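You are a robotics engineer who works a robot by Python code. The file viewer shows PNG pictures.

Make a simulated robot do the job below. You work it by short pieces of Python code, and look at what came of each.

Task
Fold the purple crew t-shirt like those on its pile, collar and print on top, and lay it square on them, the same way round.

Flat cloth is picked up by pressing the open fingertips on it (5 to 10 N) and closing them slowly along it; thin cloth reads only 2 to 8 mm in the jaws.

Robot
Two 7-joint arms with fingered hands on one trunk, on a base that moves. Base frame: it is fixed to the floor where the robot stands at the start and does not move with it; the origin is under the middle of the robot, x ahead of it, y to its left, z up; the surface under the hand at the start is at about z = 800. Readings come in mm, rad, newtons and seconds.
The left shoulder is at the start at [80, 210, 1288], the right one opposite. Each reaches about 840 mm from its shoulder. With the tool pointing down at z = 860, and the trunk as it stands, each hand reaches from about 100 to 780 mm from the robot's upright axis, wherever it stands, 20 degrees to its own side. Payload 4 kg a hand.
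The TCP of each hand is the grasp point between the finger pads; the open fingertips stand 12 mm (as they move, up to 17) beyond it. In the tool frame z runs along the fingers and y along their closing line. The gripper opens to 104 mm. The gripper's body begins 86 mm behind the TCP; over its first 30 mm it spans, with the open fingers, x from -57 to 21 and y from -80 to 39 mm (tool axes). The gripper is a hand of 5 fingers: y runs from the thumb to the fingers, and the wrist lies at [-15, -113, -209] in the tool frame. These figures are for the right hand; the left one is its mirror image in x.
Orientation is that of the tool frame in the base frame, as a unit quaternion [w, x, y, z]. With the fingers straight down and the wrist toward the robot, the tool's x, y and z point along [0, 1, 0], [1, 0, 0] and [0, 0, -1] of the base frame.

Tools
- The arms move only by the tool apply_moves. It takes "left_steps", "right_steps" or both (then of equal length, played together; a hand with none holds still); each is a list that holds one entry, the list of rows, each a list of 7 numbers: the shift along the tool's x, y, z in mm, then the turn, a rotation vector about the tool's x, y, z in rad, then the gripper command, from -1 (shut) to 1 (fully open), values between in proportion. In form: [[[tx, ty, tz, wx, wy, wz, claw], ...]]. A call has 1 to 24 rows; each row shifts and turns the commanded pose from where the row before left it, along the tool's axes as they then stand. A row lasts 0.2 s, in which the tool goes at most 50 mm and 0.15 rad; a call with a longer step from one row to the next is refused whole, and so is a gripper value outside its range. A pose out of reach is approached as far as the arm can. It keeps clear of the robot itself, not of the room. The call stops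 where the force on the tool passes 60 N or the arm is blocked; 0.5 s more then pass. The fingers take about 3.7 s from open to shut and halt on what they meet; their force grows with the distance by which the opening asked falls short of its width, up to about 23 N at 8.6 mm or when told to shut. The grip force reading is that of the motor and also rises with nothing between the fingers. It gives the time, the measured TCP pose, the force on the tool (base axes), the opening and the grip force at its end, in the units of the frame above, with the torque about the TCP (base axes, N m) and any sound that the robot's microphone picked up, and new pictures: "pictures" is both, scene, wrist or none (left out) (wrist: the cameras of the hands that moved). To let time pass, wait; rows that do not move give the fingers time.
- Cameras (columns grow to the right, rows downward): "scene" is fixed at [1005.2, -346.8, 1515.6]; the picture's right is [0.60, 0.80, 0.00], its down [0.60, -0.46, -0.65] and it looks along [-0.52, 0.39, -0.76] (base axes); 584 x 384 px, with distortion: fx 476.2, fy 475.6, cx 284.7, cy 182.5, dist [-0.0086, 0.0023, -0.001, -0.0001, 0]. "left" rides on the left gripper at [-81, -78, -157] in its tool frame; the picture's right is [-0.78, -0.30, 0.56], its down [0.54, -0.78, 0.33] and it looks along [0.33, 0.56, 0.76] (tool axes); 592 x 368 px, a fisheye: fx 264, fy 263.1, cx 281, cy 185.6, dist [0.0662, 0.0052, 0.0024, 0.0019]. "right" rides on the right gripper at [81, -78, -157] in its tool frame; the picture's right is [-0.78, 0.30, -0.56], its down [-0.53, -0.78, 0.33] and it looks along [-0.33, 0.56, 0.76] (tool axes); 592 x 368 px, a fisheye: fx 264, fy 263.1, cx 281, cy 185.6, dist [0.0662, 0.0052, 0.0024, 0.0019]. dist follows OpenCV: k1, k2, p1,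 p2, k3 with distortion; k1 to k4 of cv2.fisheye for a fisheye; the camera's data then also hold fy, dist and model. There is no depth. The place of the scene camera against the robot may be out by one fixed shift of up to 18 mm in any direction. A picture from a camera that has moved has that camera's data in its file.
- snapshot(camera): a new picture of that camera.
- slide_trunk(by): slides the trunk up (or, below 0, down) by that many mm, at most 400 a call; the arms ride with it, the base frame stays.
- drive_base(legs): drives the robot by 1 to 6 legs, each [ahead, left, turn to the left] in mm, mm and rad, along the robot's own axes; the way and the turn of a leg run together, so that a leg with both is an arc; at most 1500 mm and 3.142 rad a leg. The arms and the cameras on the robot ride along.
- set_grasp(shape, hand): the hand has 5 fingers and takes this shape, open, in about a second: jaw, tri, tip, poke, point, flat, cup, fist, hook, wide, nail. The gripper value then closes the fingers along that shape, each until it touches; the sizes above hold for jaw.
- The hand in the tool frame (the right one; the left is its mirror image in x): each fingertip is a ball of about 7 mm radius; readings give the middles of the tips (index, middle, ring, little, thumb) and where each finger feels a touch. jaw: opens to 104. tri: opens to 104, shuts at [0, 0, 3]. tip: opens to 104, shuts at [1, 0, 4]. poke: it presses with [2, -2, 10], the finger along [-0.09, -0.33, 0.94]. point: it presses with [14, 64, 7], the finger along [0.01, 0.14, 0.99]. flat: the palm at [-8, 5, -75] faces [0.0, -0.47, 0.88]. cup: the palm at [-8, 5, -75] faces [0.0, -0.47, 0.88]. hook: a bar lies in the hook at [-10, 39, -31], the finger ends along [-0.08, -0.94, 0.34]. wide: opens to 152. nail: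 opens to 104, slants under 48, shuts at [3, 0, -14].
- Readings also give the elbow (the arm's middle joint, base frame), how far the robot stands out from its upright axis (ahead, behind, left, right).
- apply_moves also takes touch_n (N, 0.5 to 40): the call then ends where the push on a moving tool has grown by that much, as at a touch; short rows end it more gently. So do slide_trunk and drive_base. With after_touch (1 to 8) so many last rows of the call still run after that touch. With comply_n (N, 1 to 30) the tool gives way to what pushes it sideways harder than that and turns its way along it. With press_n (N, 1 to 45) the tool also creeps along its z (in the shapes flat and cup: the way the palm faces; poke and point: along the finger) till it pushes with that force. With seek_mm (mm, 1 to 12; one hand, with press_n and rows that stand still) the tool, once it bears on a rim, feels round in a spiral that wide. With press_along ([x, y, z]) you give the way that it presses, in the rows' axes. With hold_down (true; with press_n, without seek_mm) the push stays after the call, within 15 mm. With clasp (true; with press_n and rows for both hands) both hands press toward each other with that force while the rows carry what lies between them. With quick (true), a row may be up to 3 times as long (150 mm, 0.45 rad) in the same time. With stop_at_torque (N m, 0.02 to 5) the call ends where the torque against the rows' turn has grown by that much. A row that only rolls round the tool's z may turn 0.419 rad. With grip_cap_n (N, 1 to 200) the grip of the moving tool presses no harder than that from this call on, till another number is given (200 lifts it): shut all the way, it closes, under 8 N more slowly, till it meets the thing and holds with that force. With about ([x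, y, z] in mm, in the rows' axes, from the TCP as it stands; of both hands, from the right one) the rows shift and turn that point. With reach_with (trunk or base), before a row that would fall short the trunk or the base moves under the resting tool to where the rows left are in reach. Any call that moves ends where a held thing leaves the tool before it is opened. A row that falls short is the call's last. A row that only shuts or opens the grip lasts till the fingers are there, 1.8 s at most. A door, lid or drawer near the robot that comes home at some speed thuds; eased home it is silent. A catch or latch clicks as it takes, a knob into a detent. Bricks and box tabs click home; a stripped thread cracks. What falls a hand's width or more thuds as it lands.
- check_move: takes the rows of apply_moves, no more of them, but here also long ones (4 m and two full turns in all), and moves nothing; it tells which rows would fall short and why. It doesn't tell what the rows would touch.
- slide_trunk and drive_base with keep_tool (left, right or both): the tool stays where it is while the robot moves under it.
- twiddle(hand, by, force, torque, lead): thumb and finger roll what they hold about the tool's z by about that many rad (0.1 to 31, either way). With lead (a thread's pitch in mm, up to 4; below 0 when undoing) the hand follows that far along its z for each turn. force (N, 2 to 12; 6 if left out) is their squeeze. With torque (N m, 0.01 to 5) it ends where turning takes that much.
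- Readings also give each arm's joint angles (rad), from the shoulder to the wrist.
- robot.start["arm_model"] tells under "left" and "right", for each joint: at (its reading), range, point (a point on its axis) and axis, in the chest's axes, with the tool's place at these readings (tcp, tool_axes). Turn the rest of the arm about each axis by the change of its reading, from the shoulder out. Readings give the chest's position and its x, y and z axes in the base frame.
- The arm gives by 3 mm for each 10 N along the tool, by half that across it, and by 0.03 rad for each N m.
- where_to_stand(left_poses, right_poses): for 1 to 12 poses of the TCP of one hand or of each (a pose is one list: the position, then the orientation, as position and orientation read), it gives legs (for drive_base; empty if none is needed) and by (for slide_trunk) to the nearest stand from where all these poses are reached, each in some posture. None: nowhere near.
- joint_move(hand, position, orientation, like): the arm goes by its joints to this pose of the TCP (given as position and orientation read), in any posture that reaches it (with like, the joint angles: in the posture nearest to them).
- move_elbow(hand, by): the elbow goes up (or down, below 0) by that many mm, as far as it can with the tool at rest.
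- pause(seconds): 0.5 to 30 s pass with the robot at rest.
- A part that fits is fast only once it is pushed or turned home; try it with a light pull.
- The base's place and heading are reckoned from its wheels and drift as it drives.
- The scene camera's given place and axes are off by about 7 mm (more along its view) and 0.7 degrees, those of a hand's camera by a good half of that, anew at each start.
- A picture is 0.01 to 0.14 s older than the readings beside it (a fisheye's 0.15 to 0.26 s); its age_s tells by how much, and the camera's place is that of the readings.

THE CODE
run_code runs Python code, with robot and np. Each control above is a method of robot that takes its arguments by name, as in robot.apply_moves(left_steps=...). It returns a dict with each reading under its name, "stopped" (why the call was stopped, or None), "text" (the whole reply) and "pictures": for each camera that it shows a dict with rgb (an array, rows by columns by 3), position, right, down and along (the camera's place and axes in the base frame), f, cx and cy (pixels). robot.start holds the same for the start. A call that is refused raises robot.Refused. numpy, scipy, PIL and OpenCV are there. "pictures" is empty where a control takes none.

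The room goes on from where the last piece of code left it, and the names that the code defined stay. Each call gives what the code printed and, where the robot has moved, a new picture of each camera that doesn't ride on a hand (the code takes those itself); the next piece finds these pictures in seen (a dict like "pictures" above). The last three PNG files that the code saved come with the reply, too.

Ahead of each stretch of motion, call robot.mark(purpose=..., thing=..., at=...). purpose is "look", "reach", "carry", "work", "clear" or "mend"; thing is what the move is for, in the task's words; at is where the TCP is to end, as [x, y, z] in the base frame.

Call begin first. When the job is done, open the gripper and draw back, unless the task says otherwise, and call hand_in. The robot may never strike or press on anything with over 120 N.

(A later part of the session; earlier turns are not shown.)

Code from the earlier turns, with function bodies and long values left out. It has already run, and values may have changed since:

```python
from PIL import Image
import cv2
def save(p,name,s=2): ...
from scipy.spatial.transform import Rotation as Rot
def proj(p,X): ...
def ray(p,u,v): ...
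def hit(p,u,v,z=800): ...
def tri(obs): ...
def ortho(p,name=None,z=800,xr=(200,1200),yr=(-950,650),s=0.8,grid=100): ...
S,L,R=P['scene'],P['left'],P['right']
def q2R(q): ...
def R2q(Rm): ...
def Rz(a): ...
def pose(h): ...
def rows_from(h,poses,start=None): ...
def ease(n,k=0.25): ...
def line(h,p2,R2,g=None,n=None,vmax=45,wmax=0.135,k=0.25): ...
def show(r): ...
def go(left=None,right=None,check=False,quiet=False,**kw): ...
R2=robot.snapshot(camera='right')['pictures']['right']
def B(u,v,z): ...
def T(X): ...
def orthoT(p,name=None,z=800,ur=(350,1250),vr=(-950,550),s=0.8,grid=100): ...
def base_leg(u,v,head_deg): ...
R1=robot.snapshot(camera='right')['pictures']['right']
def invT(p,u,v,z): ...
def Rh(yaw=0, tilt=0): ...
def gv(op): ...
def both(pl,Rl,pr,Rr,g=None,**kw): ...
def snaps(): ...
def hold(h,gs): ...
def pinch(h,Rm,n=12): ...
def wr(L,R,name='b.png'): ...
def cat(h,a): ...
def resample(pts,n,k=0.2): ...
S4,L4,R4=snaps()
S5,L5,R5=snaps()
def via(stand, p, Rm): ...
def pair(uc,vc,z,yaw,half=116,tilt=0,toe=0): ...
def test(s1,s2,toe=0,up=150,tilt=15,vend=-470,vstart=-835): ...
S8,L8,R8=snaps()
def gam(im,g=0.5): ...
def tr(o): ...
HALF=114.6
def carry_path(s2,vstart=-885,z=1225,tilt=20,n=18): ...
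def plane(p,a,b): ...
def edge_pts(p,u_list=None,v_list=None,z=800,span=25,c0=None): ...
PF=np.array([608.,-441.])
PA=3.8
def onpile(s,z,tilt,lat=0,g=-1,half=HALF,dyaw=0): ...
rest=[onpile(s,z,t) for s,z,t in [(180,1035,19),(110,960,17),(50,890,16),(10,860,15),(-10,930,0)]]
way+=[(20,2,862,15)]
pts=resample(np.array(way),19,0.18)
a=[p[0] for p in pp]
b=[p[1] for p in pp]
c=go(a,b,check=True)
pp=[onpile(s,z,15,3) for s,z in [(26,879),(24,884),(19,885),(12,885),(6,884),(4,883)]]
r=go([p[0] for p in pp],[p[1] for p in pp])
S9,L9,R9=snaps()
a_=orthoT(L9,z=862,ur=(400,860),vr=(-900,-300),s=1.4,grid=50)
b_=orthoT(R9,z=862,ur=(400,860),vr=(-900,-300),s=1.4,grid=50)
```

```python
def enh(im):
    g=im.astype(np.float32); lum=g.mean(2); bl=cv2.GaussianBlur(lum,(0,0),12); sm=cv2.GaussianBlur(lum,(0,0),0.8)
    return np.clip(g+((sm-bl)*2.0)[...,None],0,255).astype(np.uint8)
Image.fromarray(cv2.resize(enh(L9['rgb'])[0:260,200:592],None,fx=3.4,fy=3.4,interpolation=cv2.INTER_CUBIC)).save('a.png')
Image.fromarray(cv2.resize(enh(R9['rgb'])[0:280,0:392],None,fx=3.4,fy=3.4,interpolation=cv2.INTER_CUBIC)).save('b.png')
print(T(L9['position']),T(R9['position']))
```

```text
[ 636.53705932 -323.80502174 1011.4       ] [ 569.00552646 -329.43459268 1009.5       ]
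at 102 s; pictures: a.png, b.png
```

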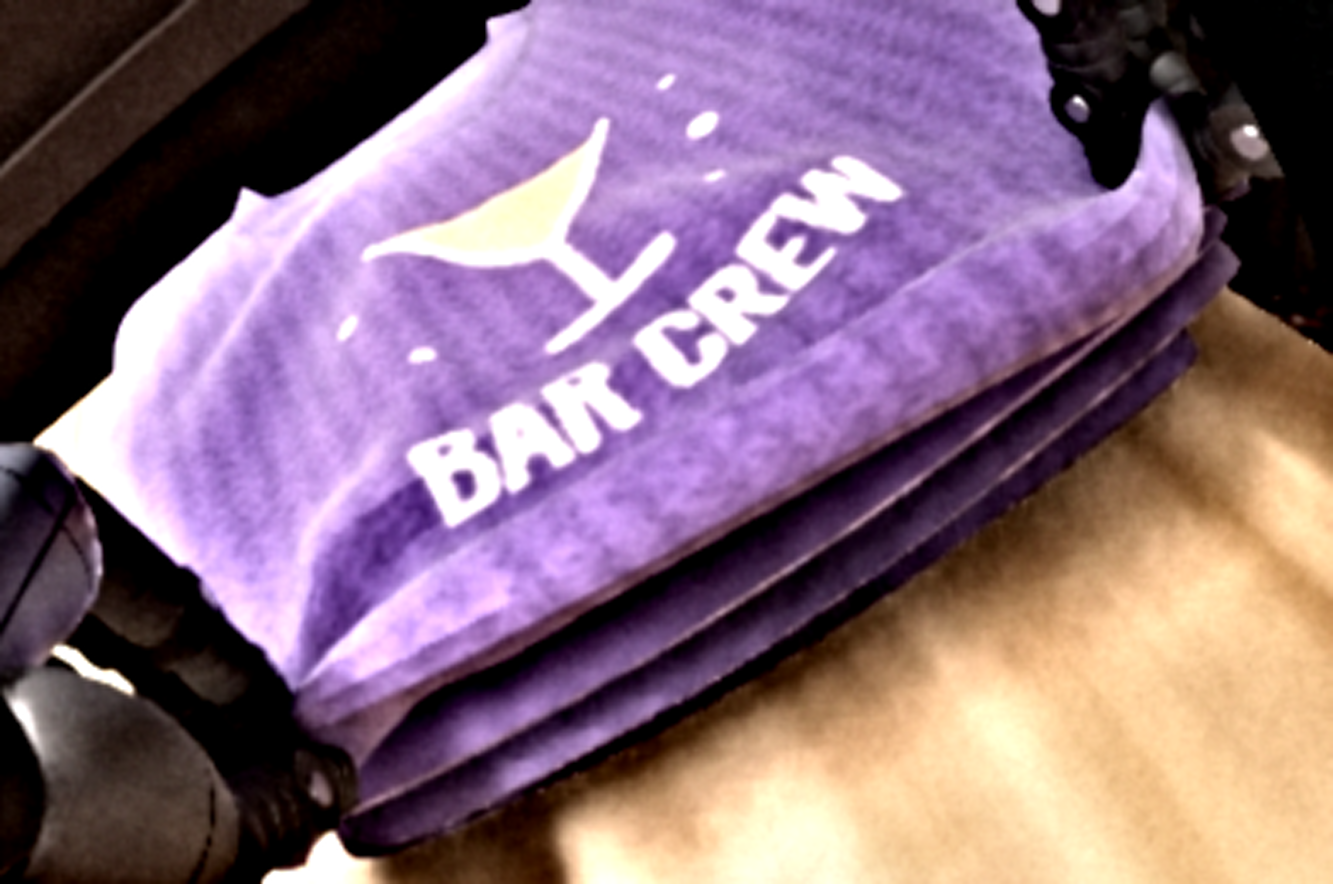

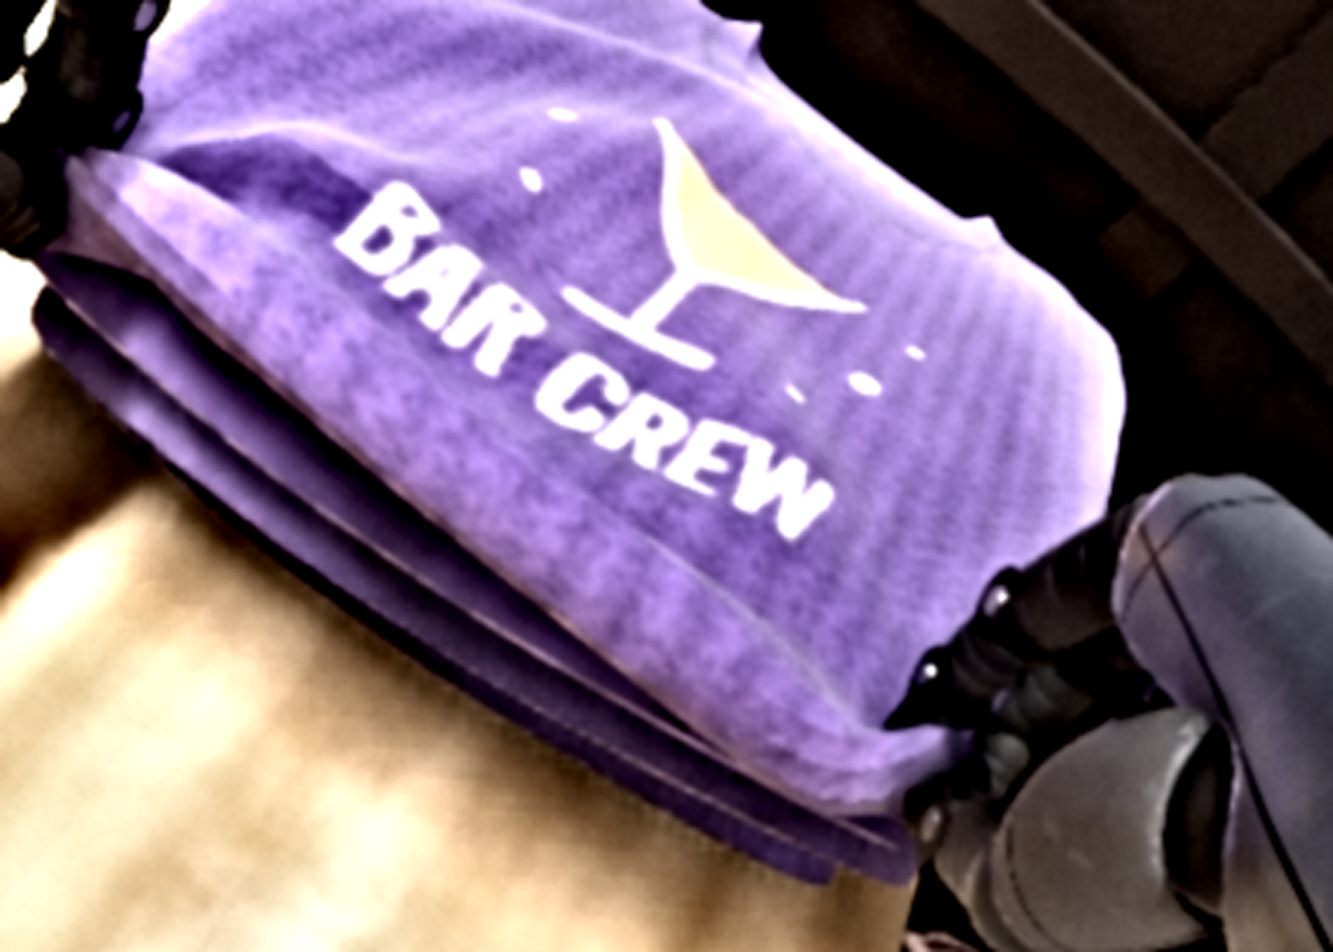

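```python
rel=[(-1,878,15,12,HALF),(-3,880,15,18,HALF),(-5,882,14,24,HALF),(-7,885,13,30,HALF),(-9,889,12,36,HALF),(-11,897,10,42,HALF),(-12,915,8,48,HALF),(-12,945,5,54,120),(-8,985,2,60,130),(0,1025,0,65,142),(8,1055,0,70,152),(14,1072,0,75,158),(15,1078,0,80,160)]
pp=[onpile(s,z,t,3,gv(o),half=hf) for s,z,t,o,hf in rel]
a=[p[0] for p in pp];b=[p[1] for p in pp]
c=go(a,b,check=True)
if 'every row is in reach' in c['text']:
    robot.mark(purpose='clear',thing='purple crew t-shirt',at=b[-1][0].tolist())
    r=go(a,b)
    S10,L10,R10=snaps(); wr(L10,R10)
    a_=orthoT(L10,z=865,ur=(400,860),vr=(-900,-300),s=1.4,grid=50); b_=orthoT(R10,z=865,ur=(400,860),vr=(-900,-300),s=1.4,grid=50)
    Image.fromarray(np.vstack([a_,b_])).save('a.png')
    print(T(L10['position']),T(R10['position']))
```

```text
right hand would fall short: row 11, 12, 13 (row 11: joint 1, 6 at its end (1 is at the shoulder); short by 6.0 mm and 0.0 rad; another posture of the arm reaches the last pose; with reach_with the robot looks for a place from which the rows are in reach)
left fingertips at the last pose, as now bent (base frame): [[634.0, -638.0, 1068.0], [646.0, -635.0, 1071.0], [664.0, -632.0, 1073.0], [678.0, -636.0, 1086.0], [631.0, -620.0, 1073.0]]
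right fingertips at the last pose, as now bent (base frame): [[327.0, -579.0, 1071.0], [307.0, -576.0, 1071.0], [293.0, -566.0, 1075.0], [278.0, -564.0, 1087.0], [319.0, -566.0, 1076.0]]
at 102 s; pictures: scene
```

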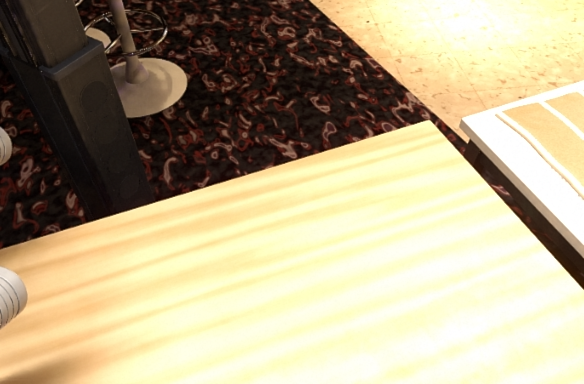

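```python
rel=[(-1,878,15,12,HALF),(-3,880,15,18,HALF),(-5,882,14,24,HALF),(-7,885,13,30,HALF),(-9,889,12,36,HALF),(-11,897,10,42,HALF),(-12,915,8,48,HALF),(-8,945,5,54,120),(10,980,2,60,130),(35,1010,0,65,142),(60,1035,0,70,152),(76,1050,0,75,158),(80,1055,0,80,160)]
pp=[onpile(s,z,t,3,gv(o),half=hf) for s,z,t,o,hf in rel]
a=[p[0] for p in pp];b=[p[1] for p in pp]
c=go(a,b,check=True)
if 'every row is in reach' in c['text']:
    robot.mark(purpose='clear',thing='purple crew t-shirt',at=b[-1][0].tolist())
    r=go(a,b)
    S10,L10,R10=snaps(); wr(L10,R10)
    a_=orthoT(L10,z=865,ur=(400,860),vr=(-900,-300),s=1.4,grid=50); b_=orthoT(R10,z=865,ur=(400,860),vr=(-900,-300),s=1.4,grid=50)
    Image.fromarray(np.vstack([a_,b_])).save('a.png')
    print(T(L10['position']),T(R10['position']))
```

```text
every row is in reach
left fingertips at the last pose, as now bent (base frame): [[622.0, -702.0, 1044.0], [634.0, -699.0, 1047.0], [652.0, -695.0, 1049.0], [666.0, -700.0, 1062.0], [620.0, -684.0, 1050.0]]
right fingertips at the last pose, as now bent (base frame): [[315.0, -643.0, 1048.0], [296.0, -639.0, 1048.0], [281.0, -630.0, 1052.0], [266.0, -628.0, 1064.0], [308.0, -630.0, 1053.0]]
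t 105.3 stopped None
  left [625.1, -686.9, 1050.7] F [0.2, -1.9, -1.2] open 82.6 grip 0.1 elbow [364.0, -601.0, 1315.0]
  right [310.5, -629.2, 1051.6] F [0.5, 1.6, -0.4] open 80.5 grip 0.0 elbow [39.0, -532.0, 1139.0]
[ 689.66093536 -438.99262435 1209.4       ] [ 532.63425583 -448.37302496 1208.9       ]
at 105 s; pictures: scene, b.png, a.png
```

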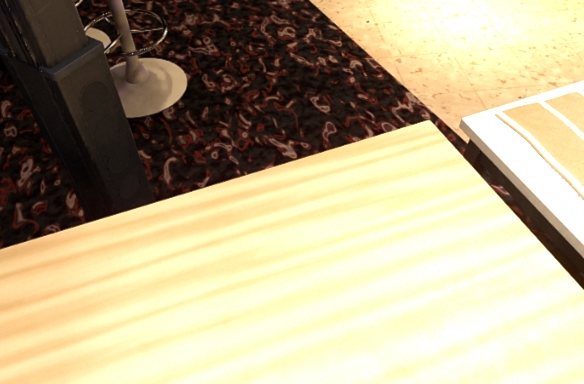

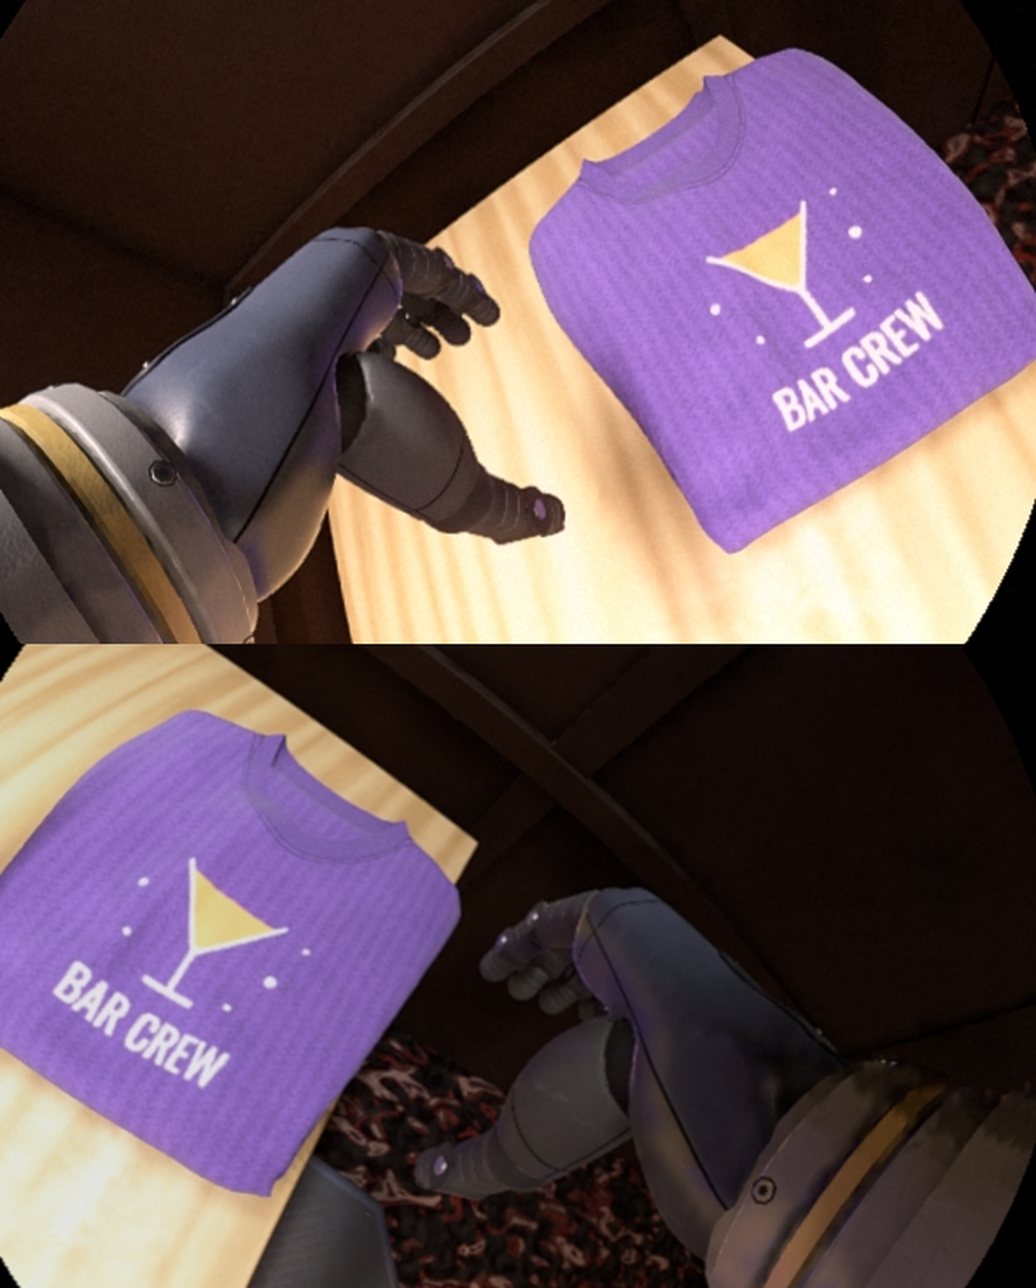

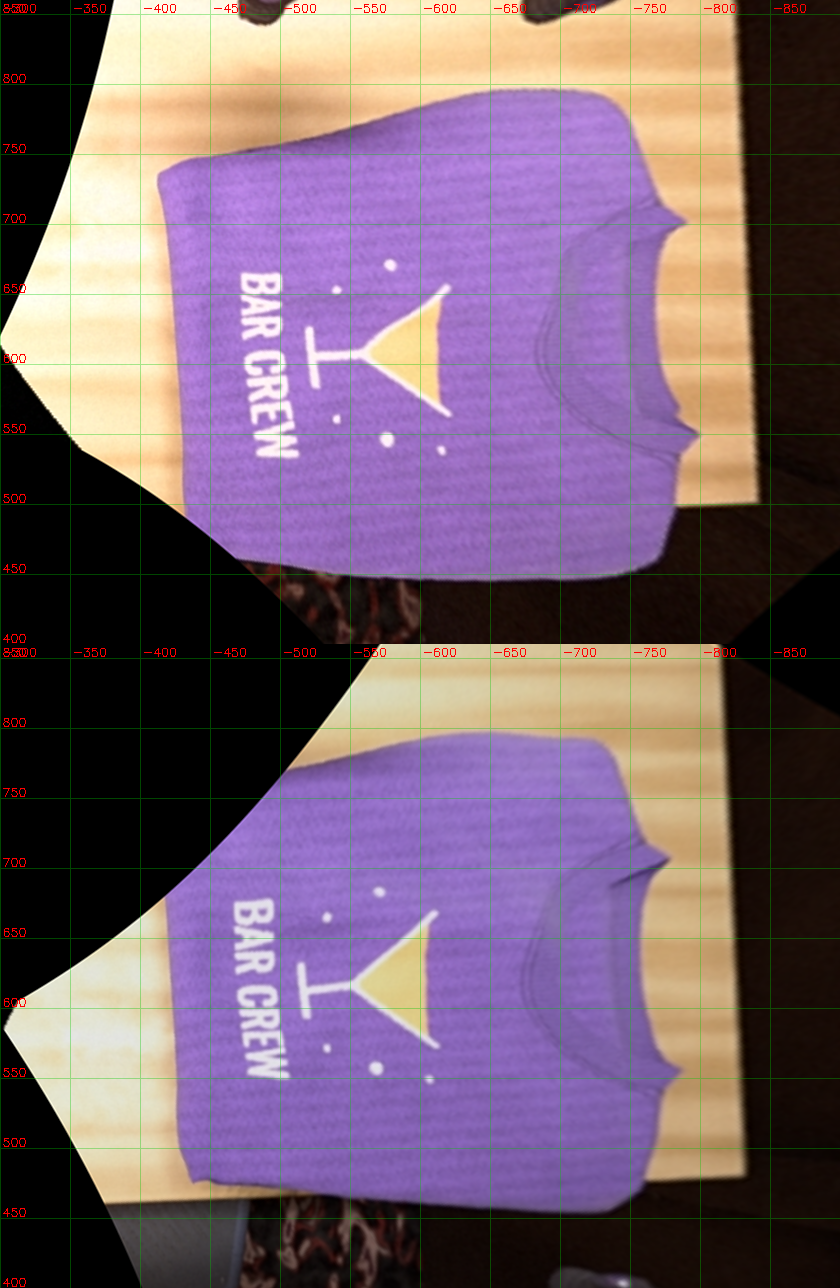

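```python
import time,shutil,os,importlib.util
print(os.cpu_count(), shutil.which('gcc'), shutil.which('cc'), importlib.util.find_spec('numba') is not None)
Image.fromarray(cv2.resize(L10['rgb'][10:330,280:592],None,fx=3.5,fy=3.5,interpolation=cv2.INTER_CUBIC)).save('a.png')
Image.fromarray(cv2.resize(R10['rgb'][20:340,0:312],None,fx=3.5,fy=3.5,interpolation=cv2.INTER_CUBIC)).save('b.png')
```

```text
2 None None False
at 105 s; pictures: a.png, b.png
```

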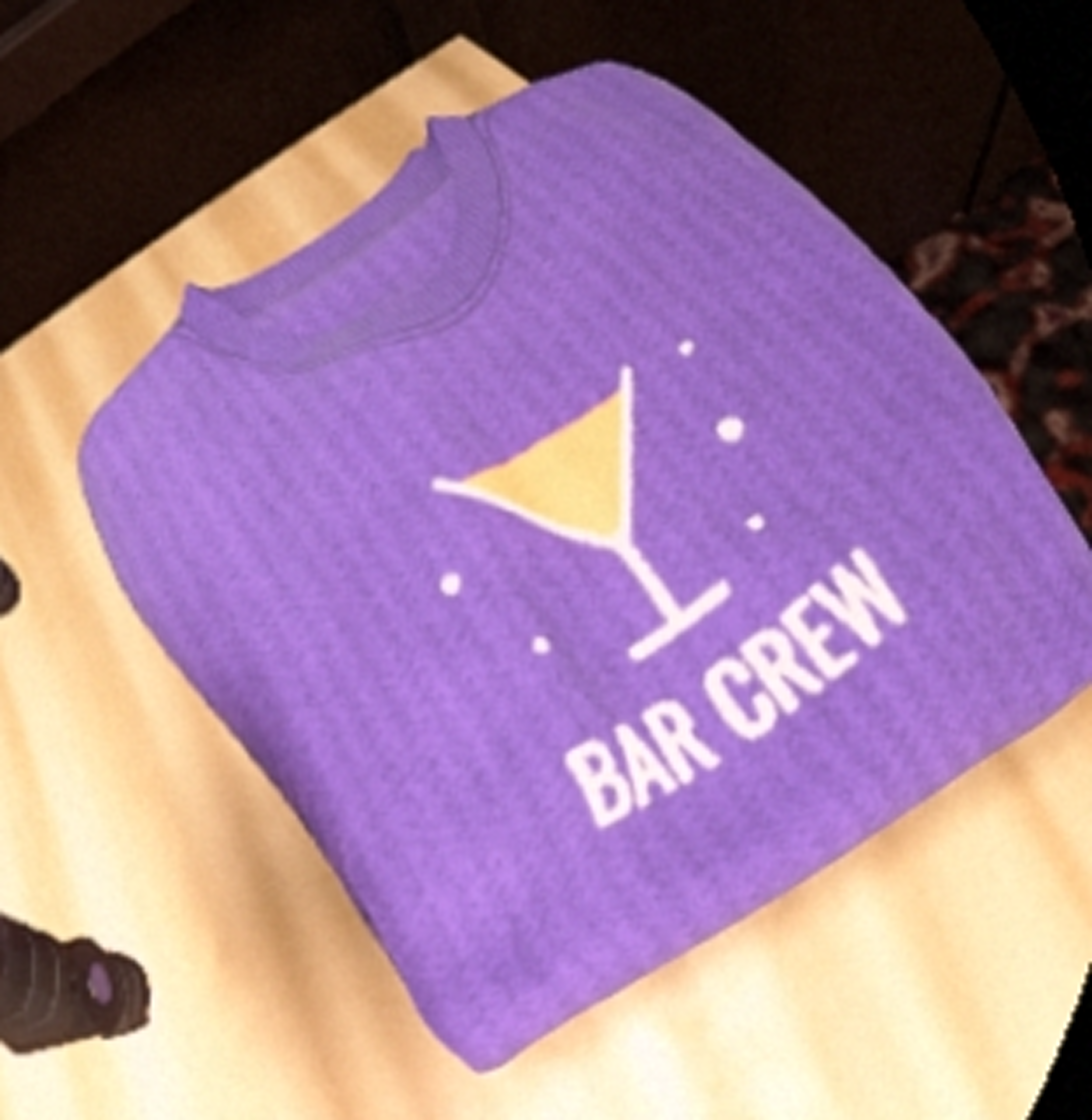

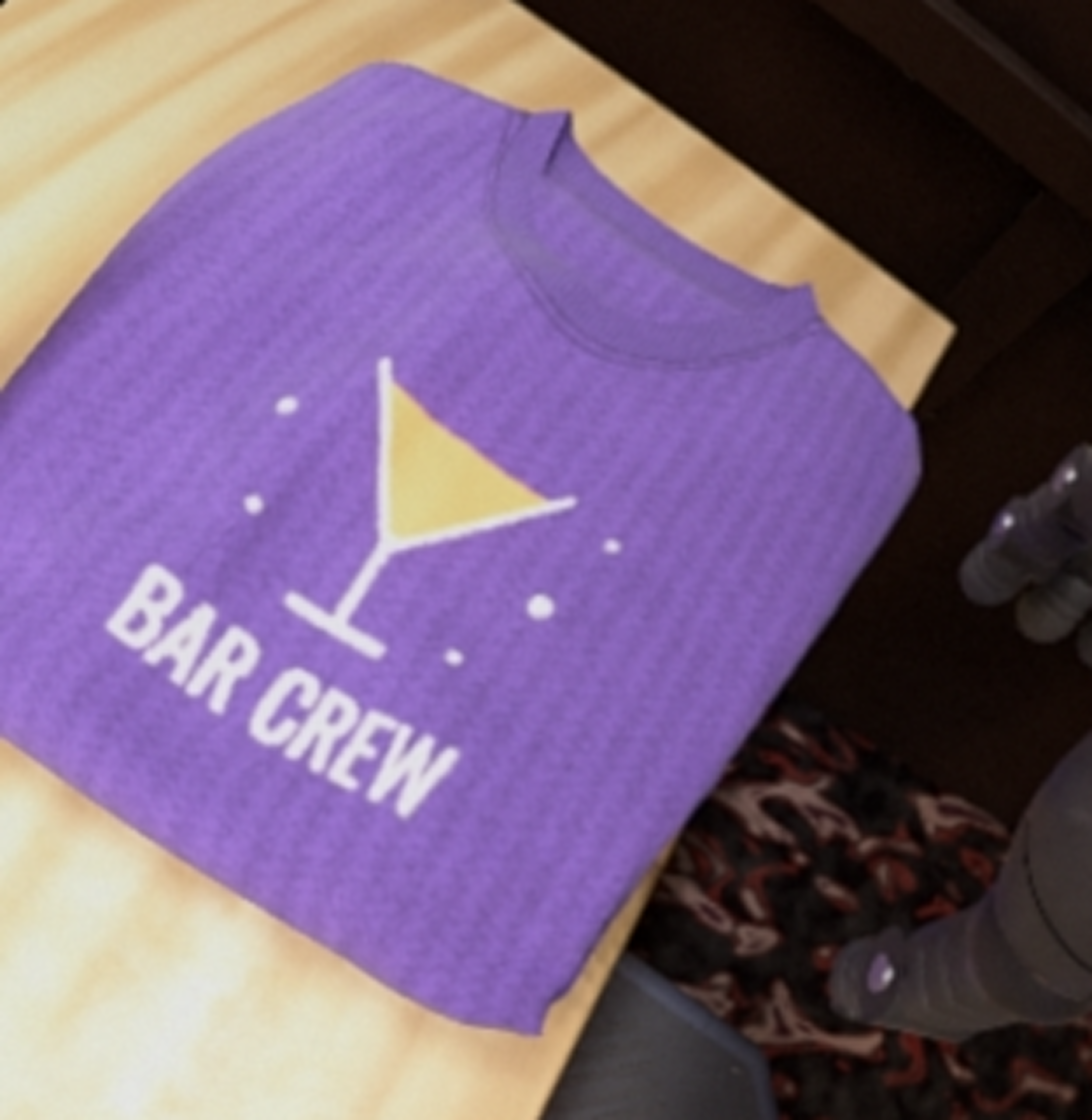

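```python
from scipy.optimize import least_squares
def blob(p,X,rad=7):
    uv=proj(p,X); u,v=uv
    if not(8<u<p['rgb'].shape[1]-8 and 8<v<p['rgb'].shape[0]-8): return None
    g=p['rgb'][...,1].astype(np.float32); gs=cv2.GaussianBlur(g,(0,0),1.0)-cv2.GaussianBlur(g,(0,0),4)
    x0,y0=int(round(u)),int(round(v)); w=gs[y0-rad:y0+rad+1,x0-rad:x0+rad+1]
    yy,xx=np.unravel_index(np.argmax(w),w.shape)
    if w.max()<10: return None
    cx,cy=x0-rad+xx,y0-rad+yy; ww=np.clip(gs[cy-3:cy+4,cx-3:cx+4]-0.4*w.max(),0,None)
    Y,Xg=np.mgrid[-3:4,-3:4]; return np.array([cx+(ww*Xg).sum()/ww.sum(),cy+(ww*Y).sum()/ww.sum()])
# groups of pictures of one unmoved scene in one stand: (pictures, dot guesses per picture, z prior, sigma)
dots0=[(739,205),(752,168),(874,231),(863,194),(846,160)]
obs=[];pts0=[]
def add(group,zp,sz):
    for k in range(5):
        o=[]
        for p,cam,dl,z in group:
            if dl[k] is None: continue
            uv=blob(p,B(*dl[k],z),4)
            if uv is not None: o.append((p,cam,uv))
        if len(o)>=2:
            i=len(pts0); pts0.append((np.mean([hit(p,*uv,zp) for p,c,uv in o],0),zp,sz))
            obs.extend([(i,p,c,uv) for p,c,uv in o])
sh=lambda d,du,dv:[(a+du,b+dv) for a,b in d]
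add([(S,2,dots0,802),(L,0,sh(dots0,13,2),800),(R,1,sh(dots0,3,2),800)],802,1)
add([(L8,0,[(735,218),(748,179),(867,238),(855,199),(842,168)],808),(R8,1,[(728,211),(740,173),(860,229),(848,192),(833,162)],808)],810,4)
add([(L4,0,[(715,208),(730,170),(853,237),(840,200),(822,166)],806),(L5,0,[None,None,(847,237),(837,198),(820,164)],803),(S4,2,[(706,205),(720,168),(841,232),(831,194),(815,160)],804)],807,4)
add([(L10,0,[(671,-579),(653,-540),(538,-615),(546,-576),(561,-540)],865),(R10,1,[(683,-571),(665,-533),(549,-606),(557,-568),(571,-533)],865)],872,30)
def addm(lst,zp,sz):
    i=len(pts0); pts0.append((np.mean([hit(p,*uv,zp) for p,c,uv in lst],0),zp,sz)); obs.extend([(i,p,c,np.array(uv)) for p,c,uv in lst])
addm([(L10,0,(280+461/3.5-.36,10+35/3.5-.36)),(R10,1,(957/3.5-.36,20+327/3.5-.36))],800,1)
addm([(L10,0,(280+190/3.5-.36,10+283/3.5-.36)),(R10,1,(569/3.5-.36,20+110/3.5-.36))],870,30)
addm([(L10,0,(280+429/3.5-.36,10+116/3.5-.36)),(R10,1,(810/3.5-.36,20+283/3.5-.36))],870,30)
addm([(S,2,(633/2,297/2)),(L,0,(767/2,566/2)),(R,1,(85/2,155/2))],801,2)
addm([(S,2,(580/2,421/2)),(L,0,(864/2,378/2)),(R,1,(285/2,179/2))],802,1)
def corr(p,x):
    M=np.array([p['right'],p['down'],p['along']]).T; M2=M@Rot.from_rotvec(x[:3]).as_matrix()
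    q=dict(p); q['right'],q['down'],q['along']=M2.T; q['position']=p['position']+M@x[3:6]; return q
def res(x):
    c=x[:18].reshape(3,6); X=x[18:].reshape(-1,3); o=[]
    for i,p,cam,uv in obs: o+=list((proj(corr(p,c[cam]),X[i])-uv)/0.5)
    o+=[(X[i,2]-pts0[i][1])/pts0[i][2] for i in range(len(X))]
    o+=list((c[:2]/np.array([.005]*3+[2.5]*3)).ravel())+list(c[2]/np.array([.009]*3+[9]*3))
    return np.array(o)
sol=least_squares(res,np.r_[np.zeros(18),np.array([p[0] for p in pts0]).ravel()],loss='soft_l1',x_scale=np.r_[np.tile([.005]*3+[3]*3,3),np.ones(3*len(pts0))*3])
CAL=sol.x[:18].reshape(3,6); print(np.round(CAL,4),np.sqrt(np.mean(sol.fun[:2*len(obs)]**2))*.5,len(obs))
for X in sol.x[18:].reshape(-1,3): print(np.round(T(X)))
cL=lambda p:corr(p,CAL[0]); cR=lambda p:corr(p,CAL[1]); cS=lambda p:corr(p,CAL[2])
```

```text
[[-1.40000e-03 -1.06000e-02  4.50000e-03  5.22600e-01  1.01470e+00
   4.91850e+00]
 [ 1.45000e-02 -5.30000e-03  3.20000e-03  2.23010e+00 -6.40100e-01
   7.35970e+00]
 [-2.70000e-03 -4.20000e-03 -1.52000e-02  1.01253e+01  1.76400e-01
  -1.42188e+01]] 0.33257853147711397 60
[747. 214. 802.]
[761. 177. 802.]
[883. 242. 803.]
[873. 205. 802.]
[856. 170. 802.]
[730. 213. 812.]
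[743. 173. 814.]
[859. 231. 811.]
[847. 195. 810.]
[833. 162. 814.]
[715. 214. 806.]
[729. 177. 806.]
[849. 243. 807.]
[841. 206. 803.]
[823. 171. 803.]
[ 678. -573.  879.]
[ 660. -538.  877.]
[ 550. -611.  872.]
[ 558. -573.  872.]
[ 571. -539.  872.]
[ 475. -913.  800.]
[ 706. -778.  875.]
[ 558. -793.  868.]
[432. 255. 802.]
[563. 137. 801.]
at 105 s; pictures: none, as the robot has not moved
```

```python
Lc,Rc=cL(L10),cR(R10)
zs=np.arange(840,925,2.5); sc=[]
def hp(im):
    g=im.astype(np.float32).mean(2); return cv2.GaussianBlur(g,(0,0),1.5)-cv2.GaussianBlur(g,(0,0),6)
for z in zs:
    a_=hp(orthoT(Lc,z=z,ur=(420,840),vr=(-830,-400),s=1,grid=0)); b_=hp(orthoT(Rc,z=z,ur=(420,840),vr=(-830,-400),s=1,grid=0))
    f=lambda x:cv2.GaussianBlur(x,(0,0),9)
    sc.append(f(a_*b_)/np.sqrt(f(a_*a_)*f(b_*b_)+1e-6))
sc=np.array(sc); Z=zs[sc.argmax(0)]; Q=sc.max(0)
for u in range(800,440,-20):
    print(u,' '.join('%4d'%Z[840-u,-400-v] if Q[840-u,-400-v]>0.55 else '   .' for v in range(-440,-810,-20)))
# pile outline from R1 (stand 1), carried into the present frame by the table's corner and edges
R1c=cR(R1);R2c=cR(R2)
print('R1 end',edge_pts(R1c,u_list=range(560,1050,120),c0=-905),'front',edge_pts(R1c,v_list=range(-380,-760,-120),c0=445,span=12))
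print('R2 end',edge_pts(R2c,u_list=range(460,950,120),c0=-905),'front',edge_pts(R2c,v_list=range(-300,-900,-120),c0=440,span=12))
print('now end',edge_pts(Rc,u_list=range(500,1050,100),c0=-905),edge_pts(Lc,u_list=range(500,900,100),c0=-905),'front',edge_pts(Rc,v_list=range(-370,-440,-20),c0=452,span=12))
a_=orthoT(R1c,z=852,ur=(420,840),vr=(-880,-400),s=1.3,grid=50); b_=orthoT(R2c,z=852,ur=(420,840),vr=(-880,-400),s=1.3,grid=50)
c_=orthoT(Lc,z=875,ur=(420,840),vr=(-880,-400),s=1.3,grid=50); d_=orthoT(Rc,z=875,ur=(420,840),vr=(-880,-400),s=1.3,grid=50)
Image.fromarray(np.vstack([np.hstack([a_,b_]),np.hstack([c_,d_])])).save('a.png')
```

```text
800    .    .    .    .    .    .    .  872  870  867  862  860  857  852  902  900  910  905  900
780    .    .    .    .    .    .  875  872  870    .  852  850  850  850  847  922  922  917  905
760    .    .    .    .    .  875  875  877  852  880  877  877  850  875  872  922  922  920  902
740    .    .    .    .    .  880  882  882  880  880  877  877  877  875  872  842  922  905  902
720    .    .    .    .  872  872  875  877  877  875  875  872  870  870  867  867  922  907  900
700    .    .    .  872  872  870  872  875  872  872  872  872  870  867  867  870  922  910  892
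680    .    .  875  877  875  875  877  877  880  917  875  850  875  872  865  872  922  920  890
660  845  870  872  872  875  875  877  880  882  882  880  880  880  910  865  885  922  902  890
640  872  865  865  865  865  870  870  875  880  880  877  880  880  910  905  897  915  902  892
620  897  865  865  862  865  867  870  870  875  870  870  872  875  910  865  865  922  905  895
600  875  870  867  867  867  867  870  867  867  867  870  870  870  867  865  865  922  902  890
580  900  850  872  872  872  872  870  867  867  867  867  870  867  867  865  865  922  902  897
560  847  882  882  880  880  872  872  872  870  870  870  870  870  870  867  865  922  905  890
540    .  882  882  882  880  875  872  872  872  872  872  872  872  870  870  867  867  867  890
520    .  855  882  882  880  877  875  875  875  875  875  875  875  875  875  845  845  875  872
500    .    .    .  882  882  882  880  877  877  877  877  877  877  877  875  850  847    .    .
480    .    .    .  860  880  882  880  880  877  877  875  872  870  870  867  865    .    .    .
460    .    .  855  862    .  880  880  880  877  875  875  872  867  867  865  862  870    .    .
R1 end [(560, np.float64(-921.0)), (680, np.float64(-921.0)), (800, np.float64(-920.5)), (920, np.float64(-920.5))] front [(-380, np.float64(448.0)), (-620, np.float64(450.5)), (-740, np.float64(451.0))]
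R2 end [(460, np.float64(-919.0)), (580, np.float64(-920.0)), (700, np.float64(-921.0)), (820, np.float64(-921.5)), (940, np.float64(-923.0))] front [(-300, np.float64(439.5)), (-420, np.float64(440.0)), (-540, np.float64(440.0)), (-660, np.float64(441.0)), (-780, np.float64(442.5))]
now end [(500, np.float64(-911.5)), (600, np.float64(-907.5)), (700, np.float64(-903.0)), (800, np.float64(-899.0))] [(500, np.float64(-912.0)), (600, np.float64(-908.5)), (700, np.float64(-905.0)), (800, np.float64(-901.0))] front [(-390, np.float64(450.0)), (-410, np.float64(451.0)), (-430, np.float64(452.0))]
at 105 s; pictures: a.png
```

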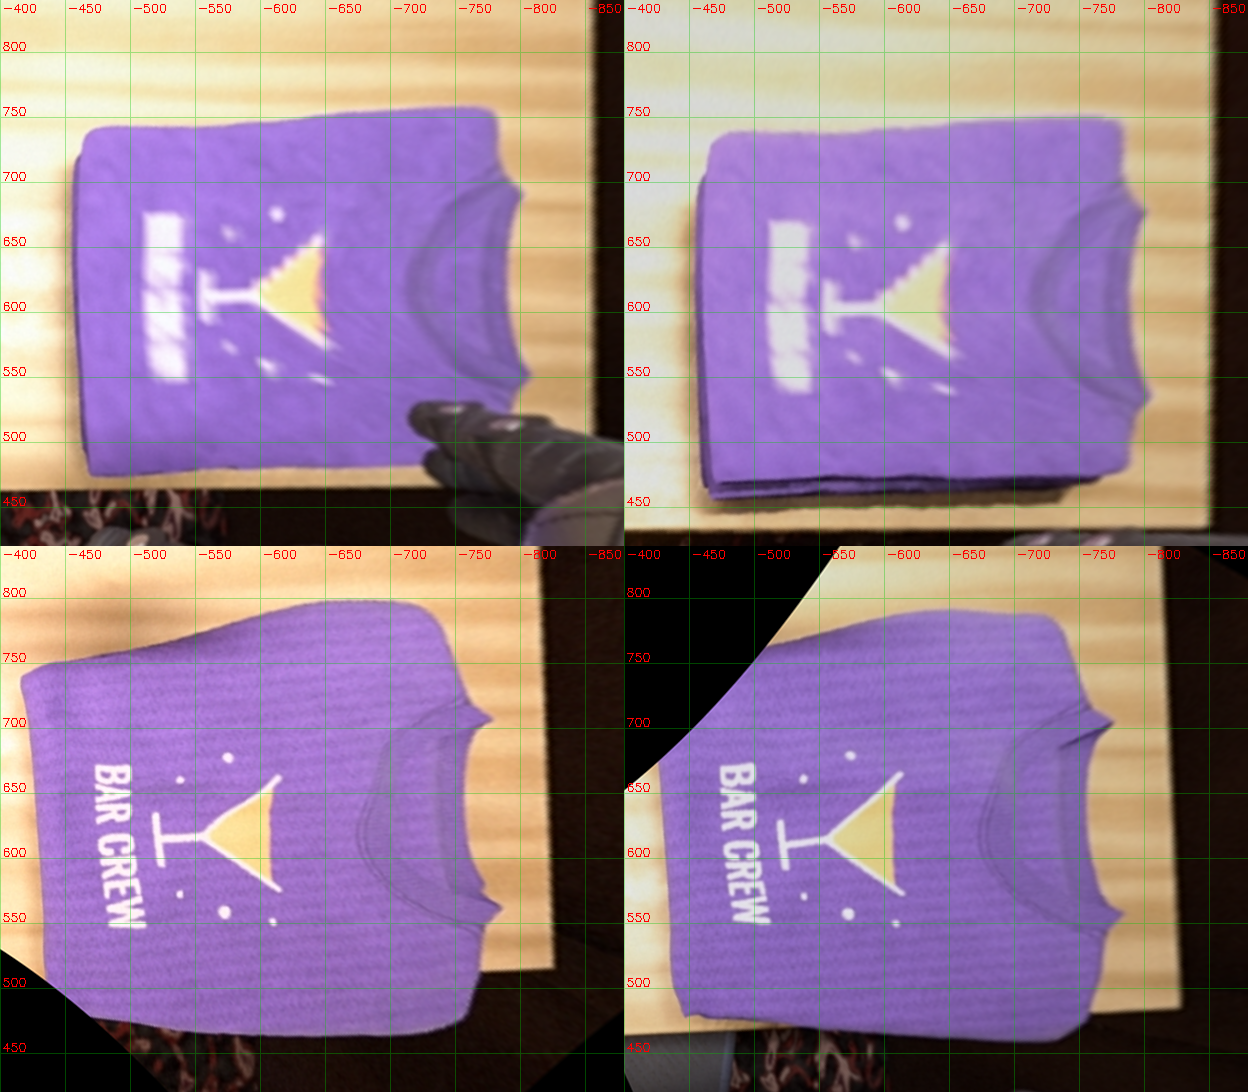

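```python
src=r'''
import numpy as np, scipy.sparse as sp, pickle, cv2
from scipy.spatial import Delaunay, cKDTree
half=[(0,-274),(247,-274),(247,132),(296,116),(377,250),(210,359),(95,398),(77,414),(45,398),(0,393)]
poly=np.array(half[1:]+[(-a,b) for a,b in half[-2:0:-1]],np.float32)
def mesh(h=18):
    P=[]
    for i in range(len(poly)):
        a,b=poly[i],poly[(i+1)%len(poly)]; n=max(1,int(round(np.linalg.norm(b-a)/h)))
        P+=[a+(b-a)*k/n for k in range(n)]
    for j,x in enumerate(np.arange(-25,26)*h*.866):
        for y in np.arange(-290,430,h)+(j%2)*h/2:
            if cv2.pointPolygonTest(poly,(float(x),float(y)),True)>h*.55: P.append((x,y))
    P=np.array(P,float); F=Delaunay(P).simplices
    e1=P[F[:,1]]-P[F[:,0]];e2=P[F[:,2]]-P[F[:,0]];A=abs(e1[:,0]*e2[:,1]-e1[:,1]*e2[:,0])/2
    F=F[[cv2.pointPolygonTest(poly,tuple(map(float,P[f].mean(0))),True)>1 and a>20 for f,a in zip(F,A)]]
    return P/1000,F
def cr(a,b): return np.stack([a[:,1]*b[:,2]-a[:,2]*b[:,1],a[:,2]*b[:,0]-a[:,0]*b[:,2],a[:,0]*b[:,1]-a[:,1]*b[:,0]],1)
dot=lambda a,b:np.einsum('ij,ij->i',a,b)
class Sim:
    def __init__(s,Bn=5e-6,mu=0.6,mug=0.5):
        s.P,s.F=mesh(); P,F=s.P,s.F; N=s.N=len(P); s.m=0.16*0.018**2*.866; s.mu=mu; s.mug=mug
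        E={}
        for f in F:
            for k in range(3): E.setdefault(tuple(sorted((f[k],f[(k+1)%3]))),[]).append(f[(k+2)%3])
        e=np.array(list(E)); s.L=np.linalg.norm(P[e[:,0]]-P[e[:,1]],axis=1); n=len(e)
        s.D=sp.csr_matrix((np.r_[np.ones(n),-np.ones(n)],(np.r_[np.arange(n),np.arange(n)],np.r_[e[:,0],e[:,1]])),shape=(n,N)); s.Dt=s.D.T.tocsr()
        r,c,v=[],[],[]
        cz=lambda a,b:abs(a[0]*b[1]-a[1]*b[0]); cot=lambda a,b:a@b/cz(a,b)
        for (i,j),o in E.items():
            if len(o)<2: continue
            k,l=o; e0=P[j]-P[i];e1=P[k]-P[i];e2=P[l]-P[i];e3=P[k]-P[j];e4=P[l]-P[j]
            c01,c02,c03,c04=cot(e0,e1),cot(e0,e2),cot(-e0,e3),cot(-e0,e4)
            K=np.array([c03+c04,c01+c02,-c01-c03,-c02-c04]); Q=np.outer(K,K)/(cz(e0,e1)/2+cz(e0,e2)/2); id=[i,j,k,l]
            r+=list(np.repeat(id,4));c+=id*4;v+=list(Q.ravel())
        s.Q=sp.csr_matrix((np.array(v)*Bn,(r,c)),shape=(N,N))
        s.far=np.linalg.norm(P[:,None]-P[F].mean(1)[None],axis=2)>0.024
        s.x=np.c_[P,np.zeros(N)]; s.v=np.zeros((N,3)); s.ts=np.zeros((2*N,3)); s.tg=np.zeros((N,2)); s.k=0; s.box=None; s.th=0.003
        s.VF=sp.csr_matrix((np.ones(3*len(F)),(F.ravel(),np.repeat(np.arange(len(F)),3))),shape=(N,len(F)))
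    def narrow(s):
        x,F=s.x,s.F; a=x[F[:,0]];e1=x[F[:,1]]-a;e2=x[F[:,2]]-a; n=cr(e1,e2); A=np.sqrt(dot(n,n))+1e-12; n/=A[:,None]
        if s.k%30==0 or not hasattr(s,'I'):
            M=cKDTree(x).sparse_distance_matrix(cKDTree(x[F].mean(1)),0.017,output_type='ndarray'); ok=s.far[M['i'],M['j']]; s.I,s.J=M['i'][ok],M['j'][ok]
        g1=cr(e2,n)/A[:,None]; g2=cr(n,e1)/A[:,None]
        I,J=s.I,s.J; d=x[I]-a[J]; b1=dot(d,g1[J]);b2=dot(d,g2[J]); mn=np.minimum(np.minimum(b1,b2),1-b1-b2)
        h=dot(d,n[J]); ok=(mn>-0.06)&(abs(h)<0.007)
        I,J,b1,b2,h=I[ok],J[ok],b1[ok],b2[ok],h[ok]; nn=n[J]*np.sign(h)[:,None]
        slot=2*I+(dot((s.VF@n)[I],nn)>0); o=np.lexsort((abs(h),slot)); o=o[np.r_[True,np.diff(slot[o])>0]] if len(o) else o
        I,J,b1,b2=I[o],J[o],b1[o],b2[o]; s.nn=nn[o]; s.slot=slot[o]; k=len(o)
        keep=s.ts[s.slot]; s.ts[:]=0; s.ts[s.slot]=keep
        s.C=sp.csr_matrix((np.c_[np.ones(k),b1+b2-1,-b1,-b2].ravel(),np.c_[I,F[J]].ravel(),np.arange(k+1)*4),shape=(k,s.N)); s.Ct=s.C.T.tocsr()
    def run(s,T,pins=None,path=None,dt=5e-4):
        n=int(T/dt)
        for it in range(n):
            if s.k%10==0 or it==0: s.narrow()
            x,v=s.x,s.v; d=s.D@x; dv=s.D@v; l=np.sqrt(dot(d,d)); e=l-s.L
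            f=-(s.Dt@(d*((np.where(e>0,50,15)*e+0.004*dot(d,dv)/l)/l)[:,None]))-s.Q@(x+0.01*v)-v*(s.m*2.0); f[:,2]-=s.m*9.81
            g=dot(s.C@x,s.nn); rv=s.C@v; vn=dot(rv,s.nn); fn=np.where(g<s.th,np.maximum(6*(s.th-g)-0.003*vn,0),0)
            t=s.ts[s.slot]+rv*dt*3; t-=s.nn*dot(t,s.nn)[:,None]; t*=np.minimum(1,s.mu*fn/(np.sqrt(dot(t,t))+1e-12))[:,None]; s.ts[s.slot]=t
            f+=s.Ct@(s.nn*fn[:,None]-t)
            h=x[:,2]-0.0015
            if s.box is not None:
                q=np.maximum(abs(x[:,:2]-s.box[:2])-s.box[2:4],0); q=np.sqrt(dot(q,q)); h=h+np.minimum(q*q/0.004,0.055)*0+np.where(q>0,np.minimum(0.055,q*3),0)
            fg=np.where(h<0,np.maximum(-15*h-0.01*v[:,2],0),0); s.tg+=v[:,:2]*dt*6; s.tg*=np.minimum(1,s.mug*fg/(np.sqrt(dot(s.tg,s.tg))+1e-12))[:,None]
            f[:,2]+=fg; f[:,:2]-=s.tg
            v+=f*(dt/s.m)
            if pins is not None: v[pins]=(path((it+1)/n)-x[pins])/dt
            x+=v*dt; s.k+=1
    def near(s,a,b,r=0.011): 
        d=np.linalg.norm(s.P-[a,b],axis=1); return np.where(d<max(r,d.min()+1e-6))[0]
    def move(s,groups,ways,T):
        pins=np.concatenate(groups); x0=s.x[pins].copy(); gi=np.concatenate([[i]*len(g) for i,g in enumerate(groups)])
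        W=np.array(ways,float); dd=np.r_[0,np.cumsum(np.linalg.norm(np.diff(W,axis=1),axis=2).max(0)+1e-9)]; dd/=dd[-1]
        def path(f):
            f=f-np.sin(2*np.pi*f)/(2*np.pi)*0.8; i=min(np.searchsorted(dd,f,'right')-1,len(dd)-2); w=(f-dd[i])/(dd[i+1]-dd[i])
            return x0+(W[:,i]*(1-w)+W[:,i+1]*w)[gi]
        s.run(T,pins,path)
    def strip(s,w=0.141):
        a=s.P[:,0]; r=np.where(a>0,0.005,0.007); t=abs(a)-(w-r*np.pi/2+0.003); th=np.clip(t/r,0,np.pi)
        s.x[:,0]=np.sign(a)*np.where(t<0,abs(a),abs(a)-t+r*np.sin(th)-np.maximum(t-np.pi*r,0)); s.x[:,2]=0.016-r*(1-np.cos(th)); s.run(0.5)
    def draw(s,az,el,c,sc=650,size=(400,330)):
        az,el=np.radians([az,el]); R=np.array([np.cos(az),np.sin(az),0]); Fw=np.array([-np.sin(az)*np.cos(el),np.cos(az)*np.cos(el),-np.sin(el)]); Up=np.cross(R,Fw)
        x=s.x-c; p=np.c_[x@R*sc+size[0]/2,size[1]/2-x@Up*sc]; im=np.full((size[1],size[0],3),255,np.uint8); F=s.F
        n=cr(x[F[:,1]]-x[F[:,0]],x[F[:,2]]-x[F[:,0]]); n/=np.linalg.norm(n,axis=1)[:,None]; m=s.P[F].mean(1); Lt=-Fw+0.5*R+0.4*Up; Lt/=np.linalg.norm(Lt)
        for i in np.argsort(-(x[F].mean(1)@Fw)):
            col=np.array((170,120,240) if abs(m[i,0])<.141 else (240,170,60) if m[i,0]>0 else (80,200,120))*(1 if m[i,1]>.05 else .7)
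            cv2.fillConvexPoly(im,np.round(p[F[i]]).astype(np.int32),tuple(map(float,col*(0.4+0.6*abs(n[i]@Lt)))))
        return im
    def widths(s):
        out=[]
        for b in (-.25,-.1,.08,.2,.28,.34):
            k=abs(s.P[:,1]-b)<.015; out.append('%d:%d..%d'%(b*1000,s.x[k,0].min()*1000,s.x[k,0].max()*1000))
        return ' '.join(out)+' | y %d..%d top %d'%(s.x[:,1].min()*1000,s.x[:,1].max()*1000,s.x[:,2].max()*1000)
def cat(h,a):
    h=np.maximum(h,0); q=np.sqrt(h*h+2*a*h); return q-a*np.arcsinh(q/a)
'''
open('mycloth.py','w').write(src)
open('job1.py','w').write(r'''
from mycloth import *
import sys,time
tag=sys.argv[1]; s=Sim(float(sys.argv[2]),float(sys.argv[3])); t0=time.time(); s.strip(); print(s.N,s.widths(),time.time()-t0,flush=True)
ims=[s.draw(0,-80,[0,.05,0],420)]; pickle.dump(s,open(tag+'_strip.pk','wb'))
G=[np.r_[s.near(k*.115,.05),s.near(k*.167,.05)] for k in (-1,1)]
w=[(0,.75*cat(h,.06),h) for h in np.linspace(0,.255,10)]+[(0,.1265,.40)]
s.move(G,[w,w],4); s.move(G,[[(0,0,0),(0,0,.001)]]*2,2); print(s.widths(),flush=True); ims.append(s.draw(60,10,[0,.17,.22]))
w=[(0,0,0),(0,0,-.07),(0,-.03,-.1),(0,-.1,-.11)]+[(0,-.39+cat(h,.016),h-.39) for h in np.linspace(.24,0,8)]+[(0,-.42,-.39)]
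s.move(G,[w,w],5); s.run(.6); print(s.widths(),time.time()-t0,flush=True); c=s.x.mean(0)
ims+=[s.draw(0,89,c),s.draw(160,20,c,1000)]; cv2.imwrite(tag+'.jpg',np.hstack(ims)[...,::-1]); pickle.dump(s,open(tag+'_laid.pk','wb')); print('done')
''')
import subprocess,sys
env=dict(os.environ,OMP_NUM_THREADS='1',OPENBLAS_NUM_THREADS='1')
def launch(*args): return subprocess.Popen([sys.executable,*map(str,args)],stdout=subprocess.PIPE,stderr=subprocess.STDOUT,text=True,env=env)
def collect(ps,tags,t=100):
    t0=time.time()
    while time.time()-t0<t and any(p.poll() is None for p in ps): time.sleep(1)
    if any(p.poll() is None for p in ps): print('running'); return
    for p in ps: print(p.stdout.read())
    ims=[np.array(Image.open(g+'.jpg')) for g in tags if os.path.exists(g+'.jpg')]
    if ims: Image.fromarray(np.vstack(ims)).save('sim.png')
ps=[launch('job1.py','m1',5e-6,0.6),launch('job1.py','m2',1.5e-5,0.6)]
collect(ps,['m1','m2'],50)
```

```text
1357 -250:-138..138 -100:-138..138 80:-138..138 200:-138..138 280:-138..138 340:-138..138 | y -273..413 top 20 0.510993242263794
-250:-138..150 -100:-131..137 80:-138..139 200:-160..153 280:-174..161 340:-185..167 | y 121..212 top 405
-250:-151..169 -100:-155..155 80:-134..135 200:-172..159 280:-180..170 340:-200..182 | y -237..116 top 44 12.775076866149902
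done

1357 -250:-137..140 -100:-137..140 80:-137..140 200:-138..140 280:-138..140 340:-138..139 | y -274..413 top 20 0.5060150623321533
-250:-151..135 -100:-140..136 80:-137..138 200:-161..169 280:-172..185 340:-177..198 | y 112..215 top 407
-250:-172..137 -100:-153..140 80:-138..136 200:-166..177 280:-182..197 340:-197..218 | y -241..113 top 39 12.403759479522705
done
at 105 s; pictures: sim.png
```

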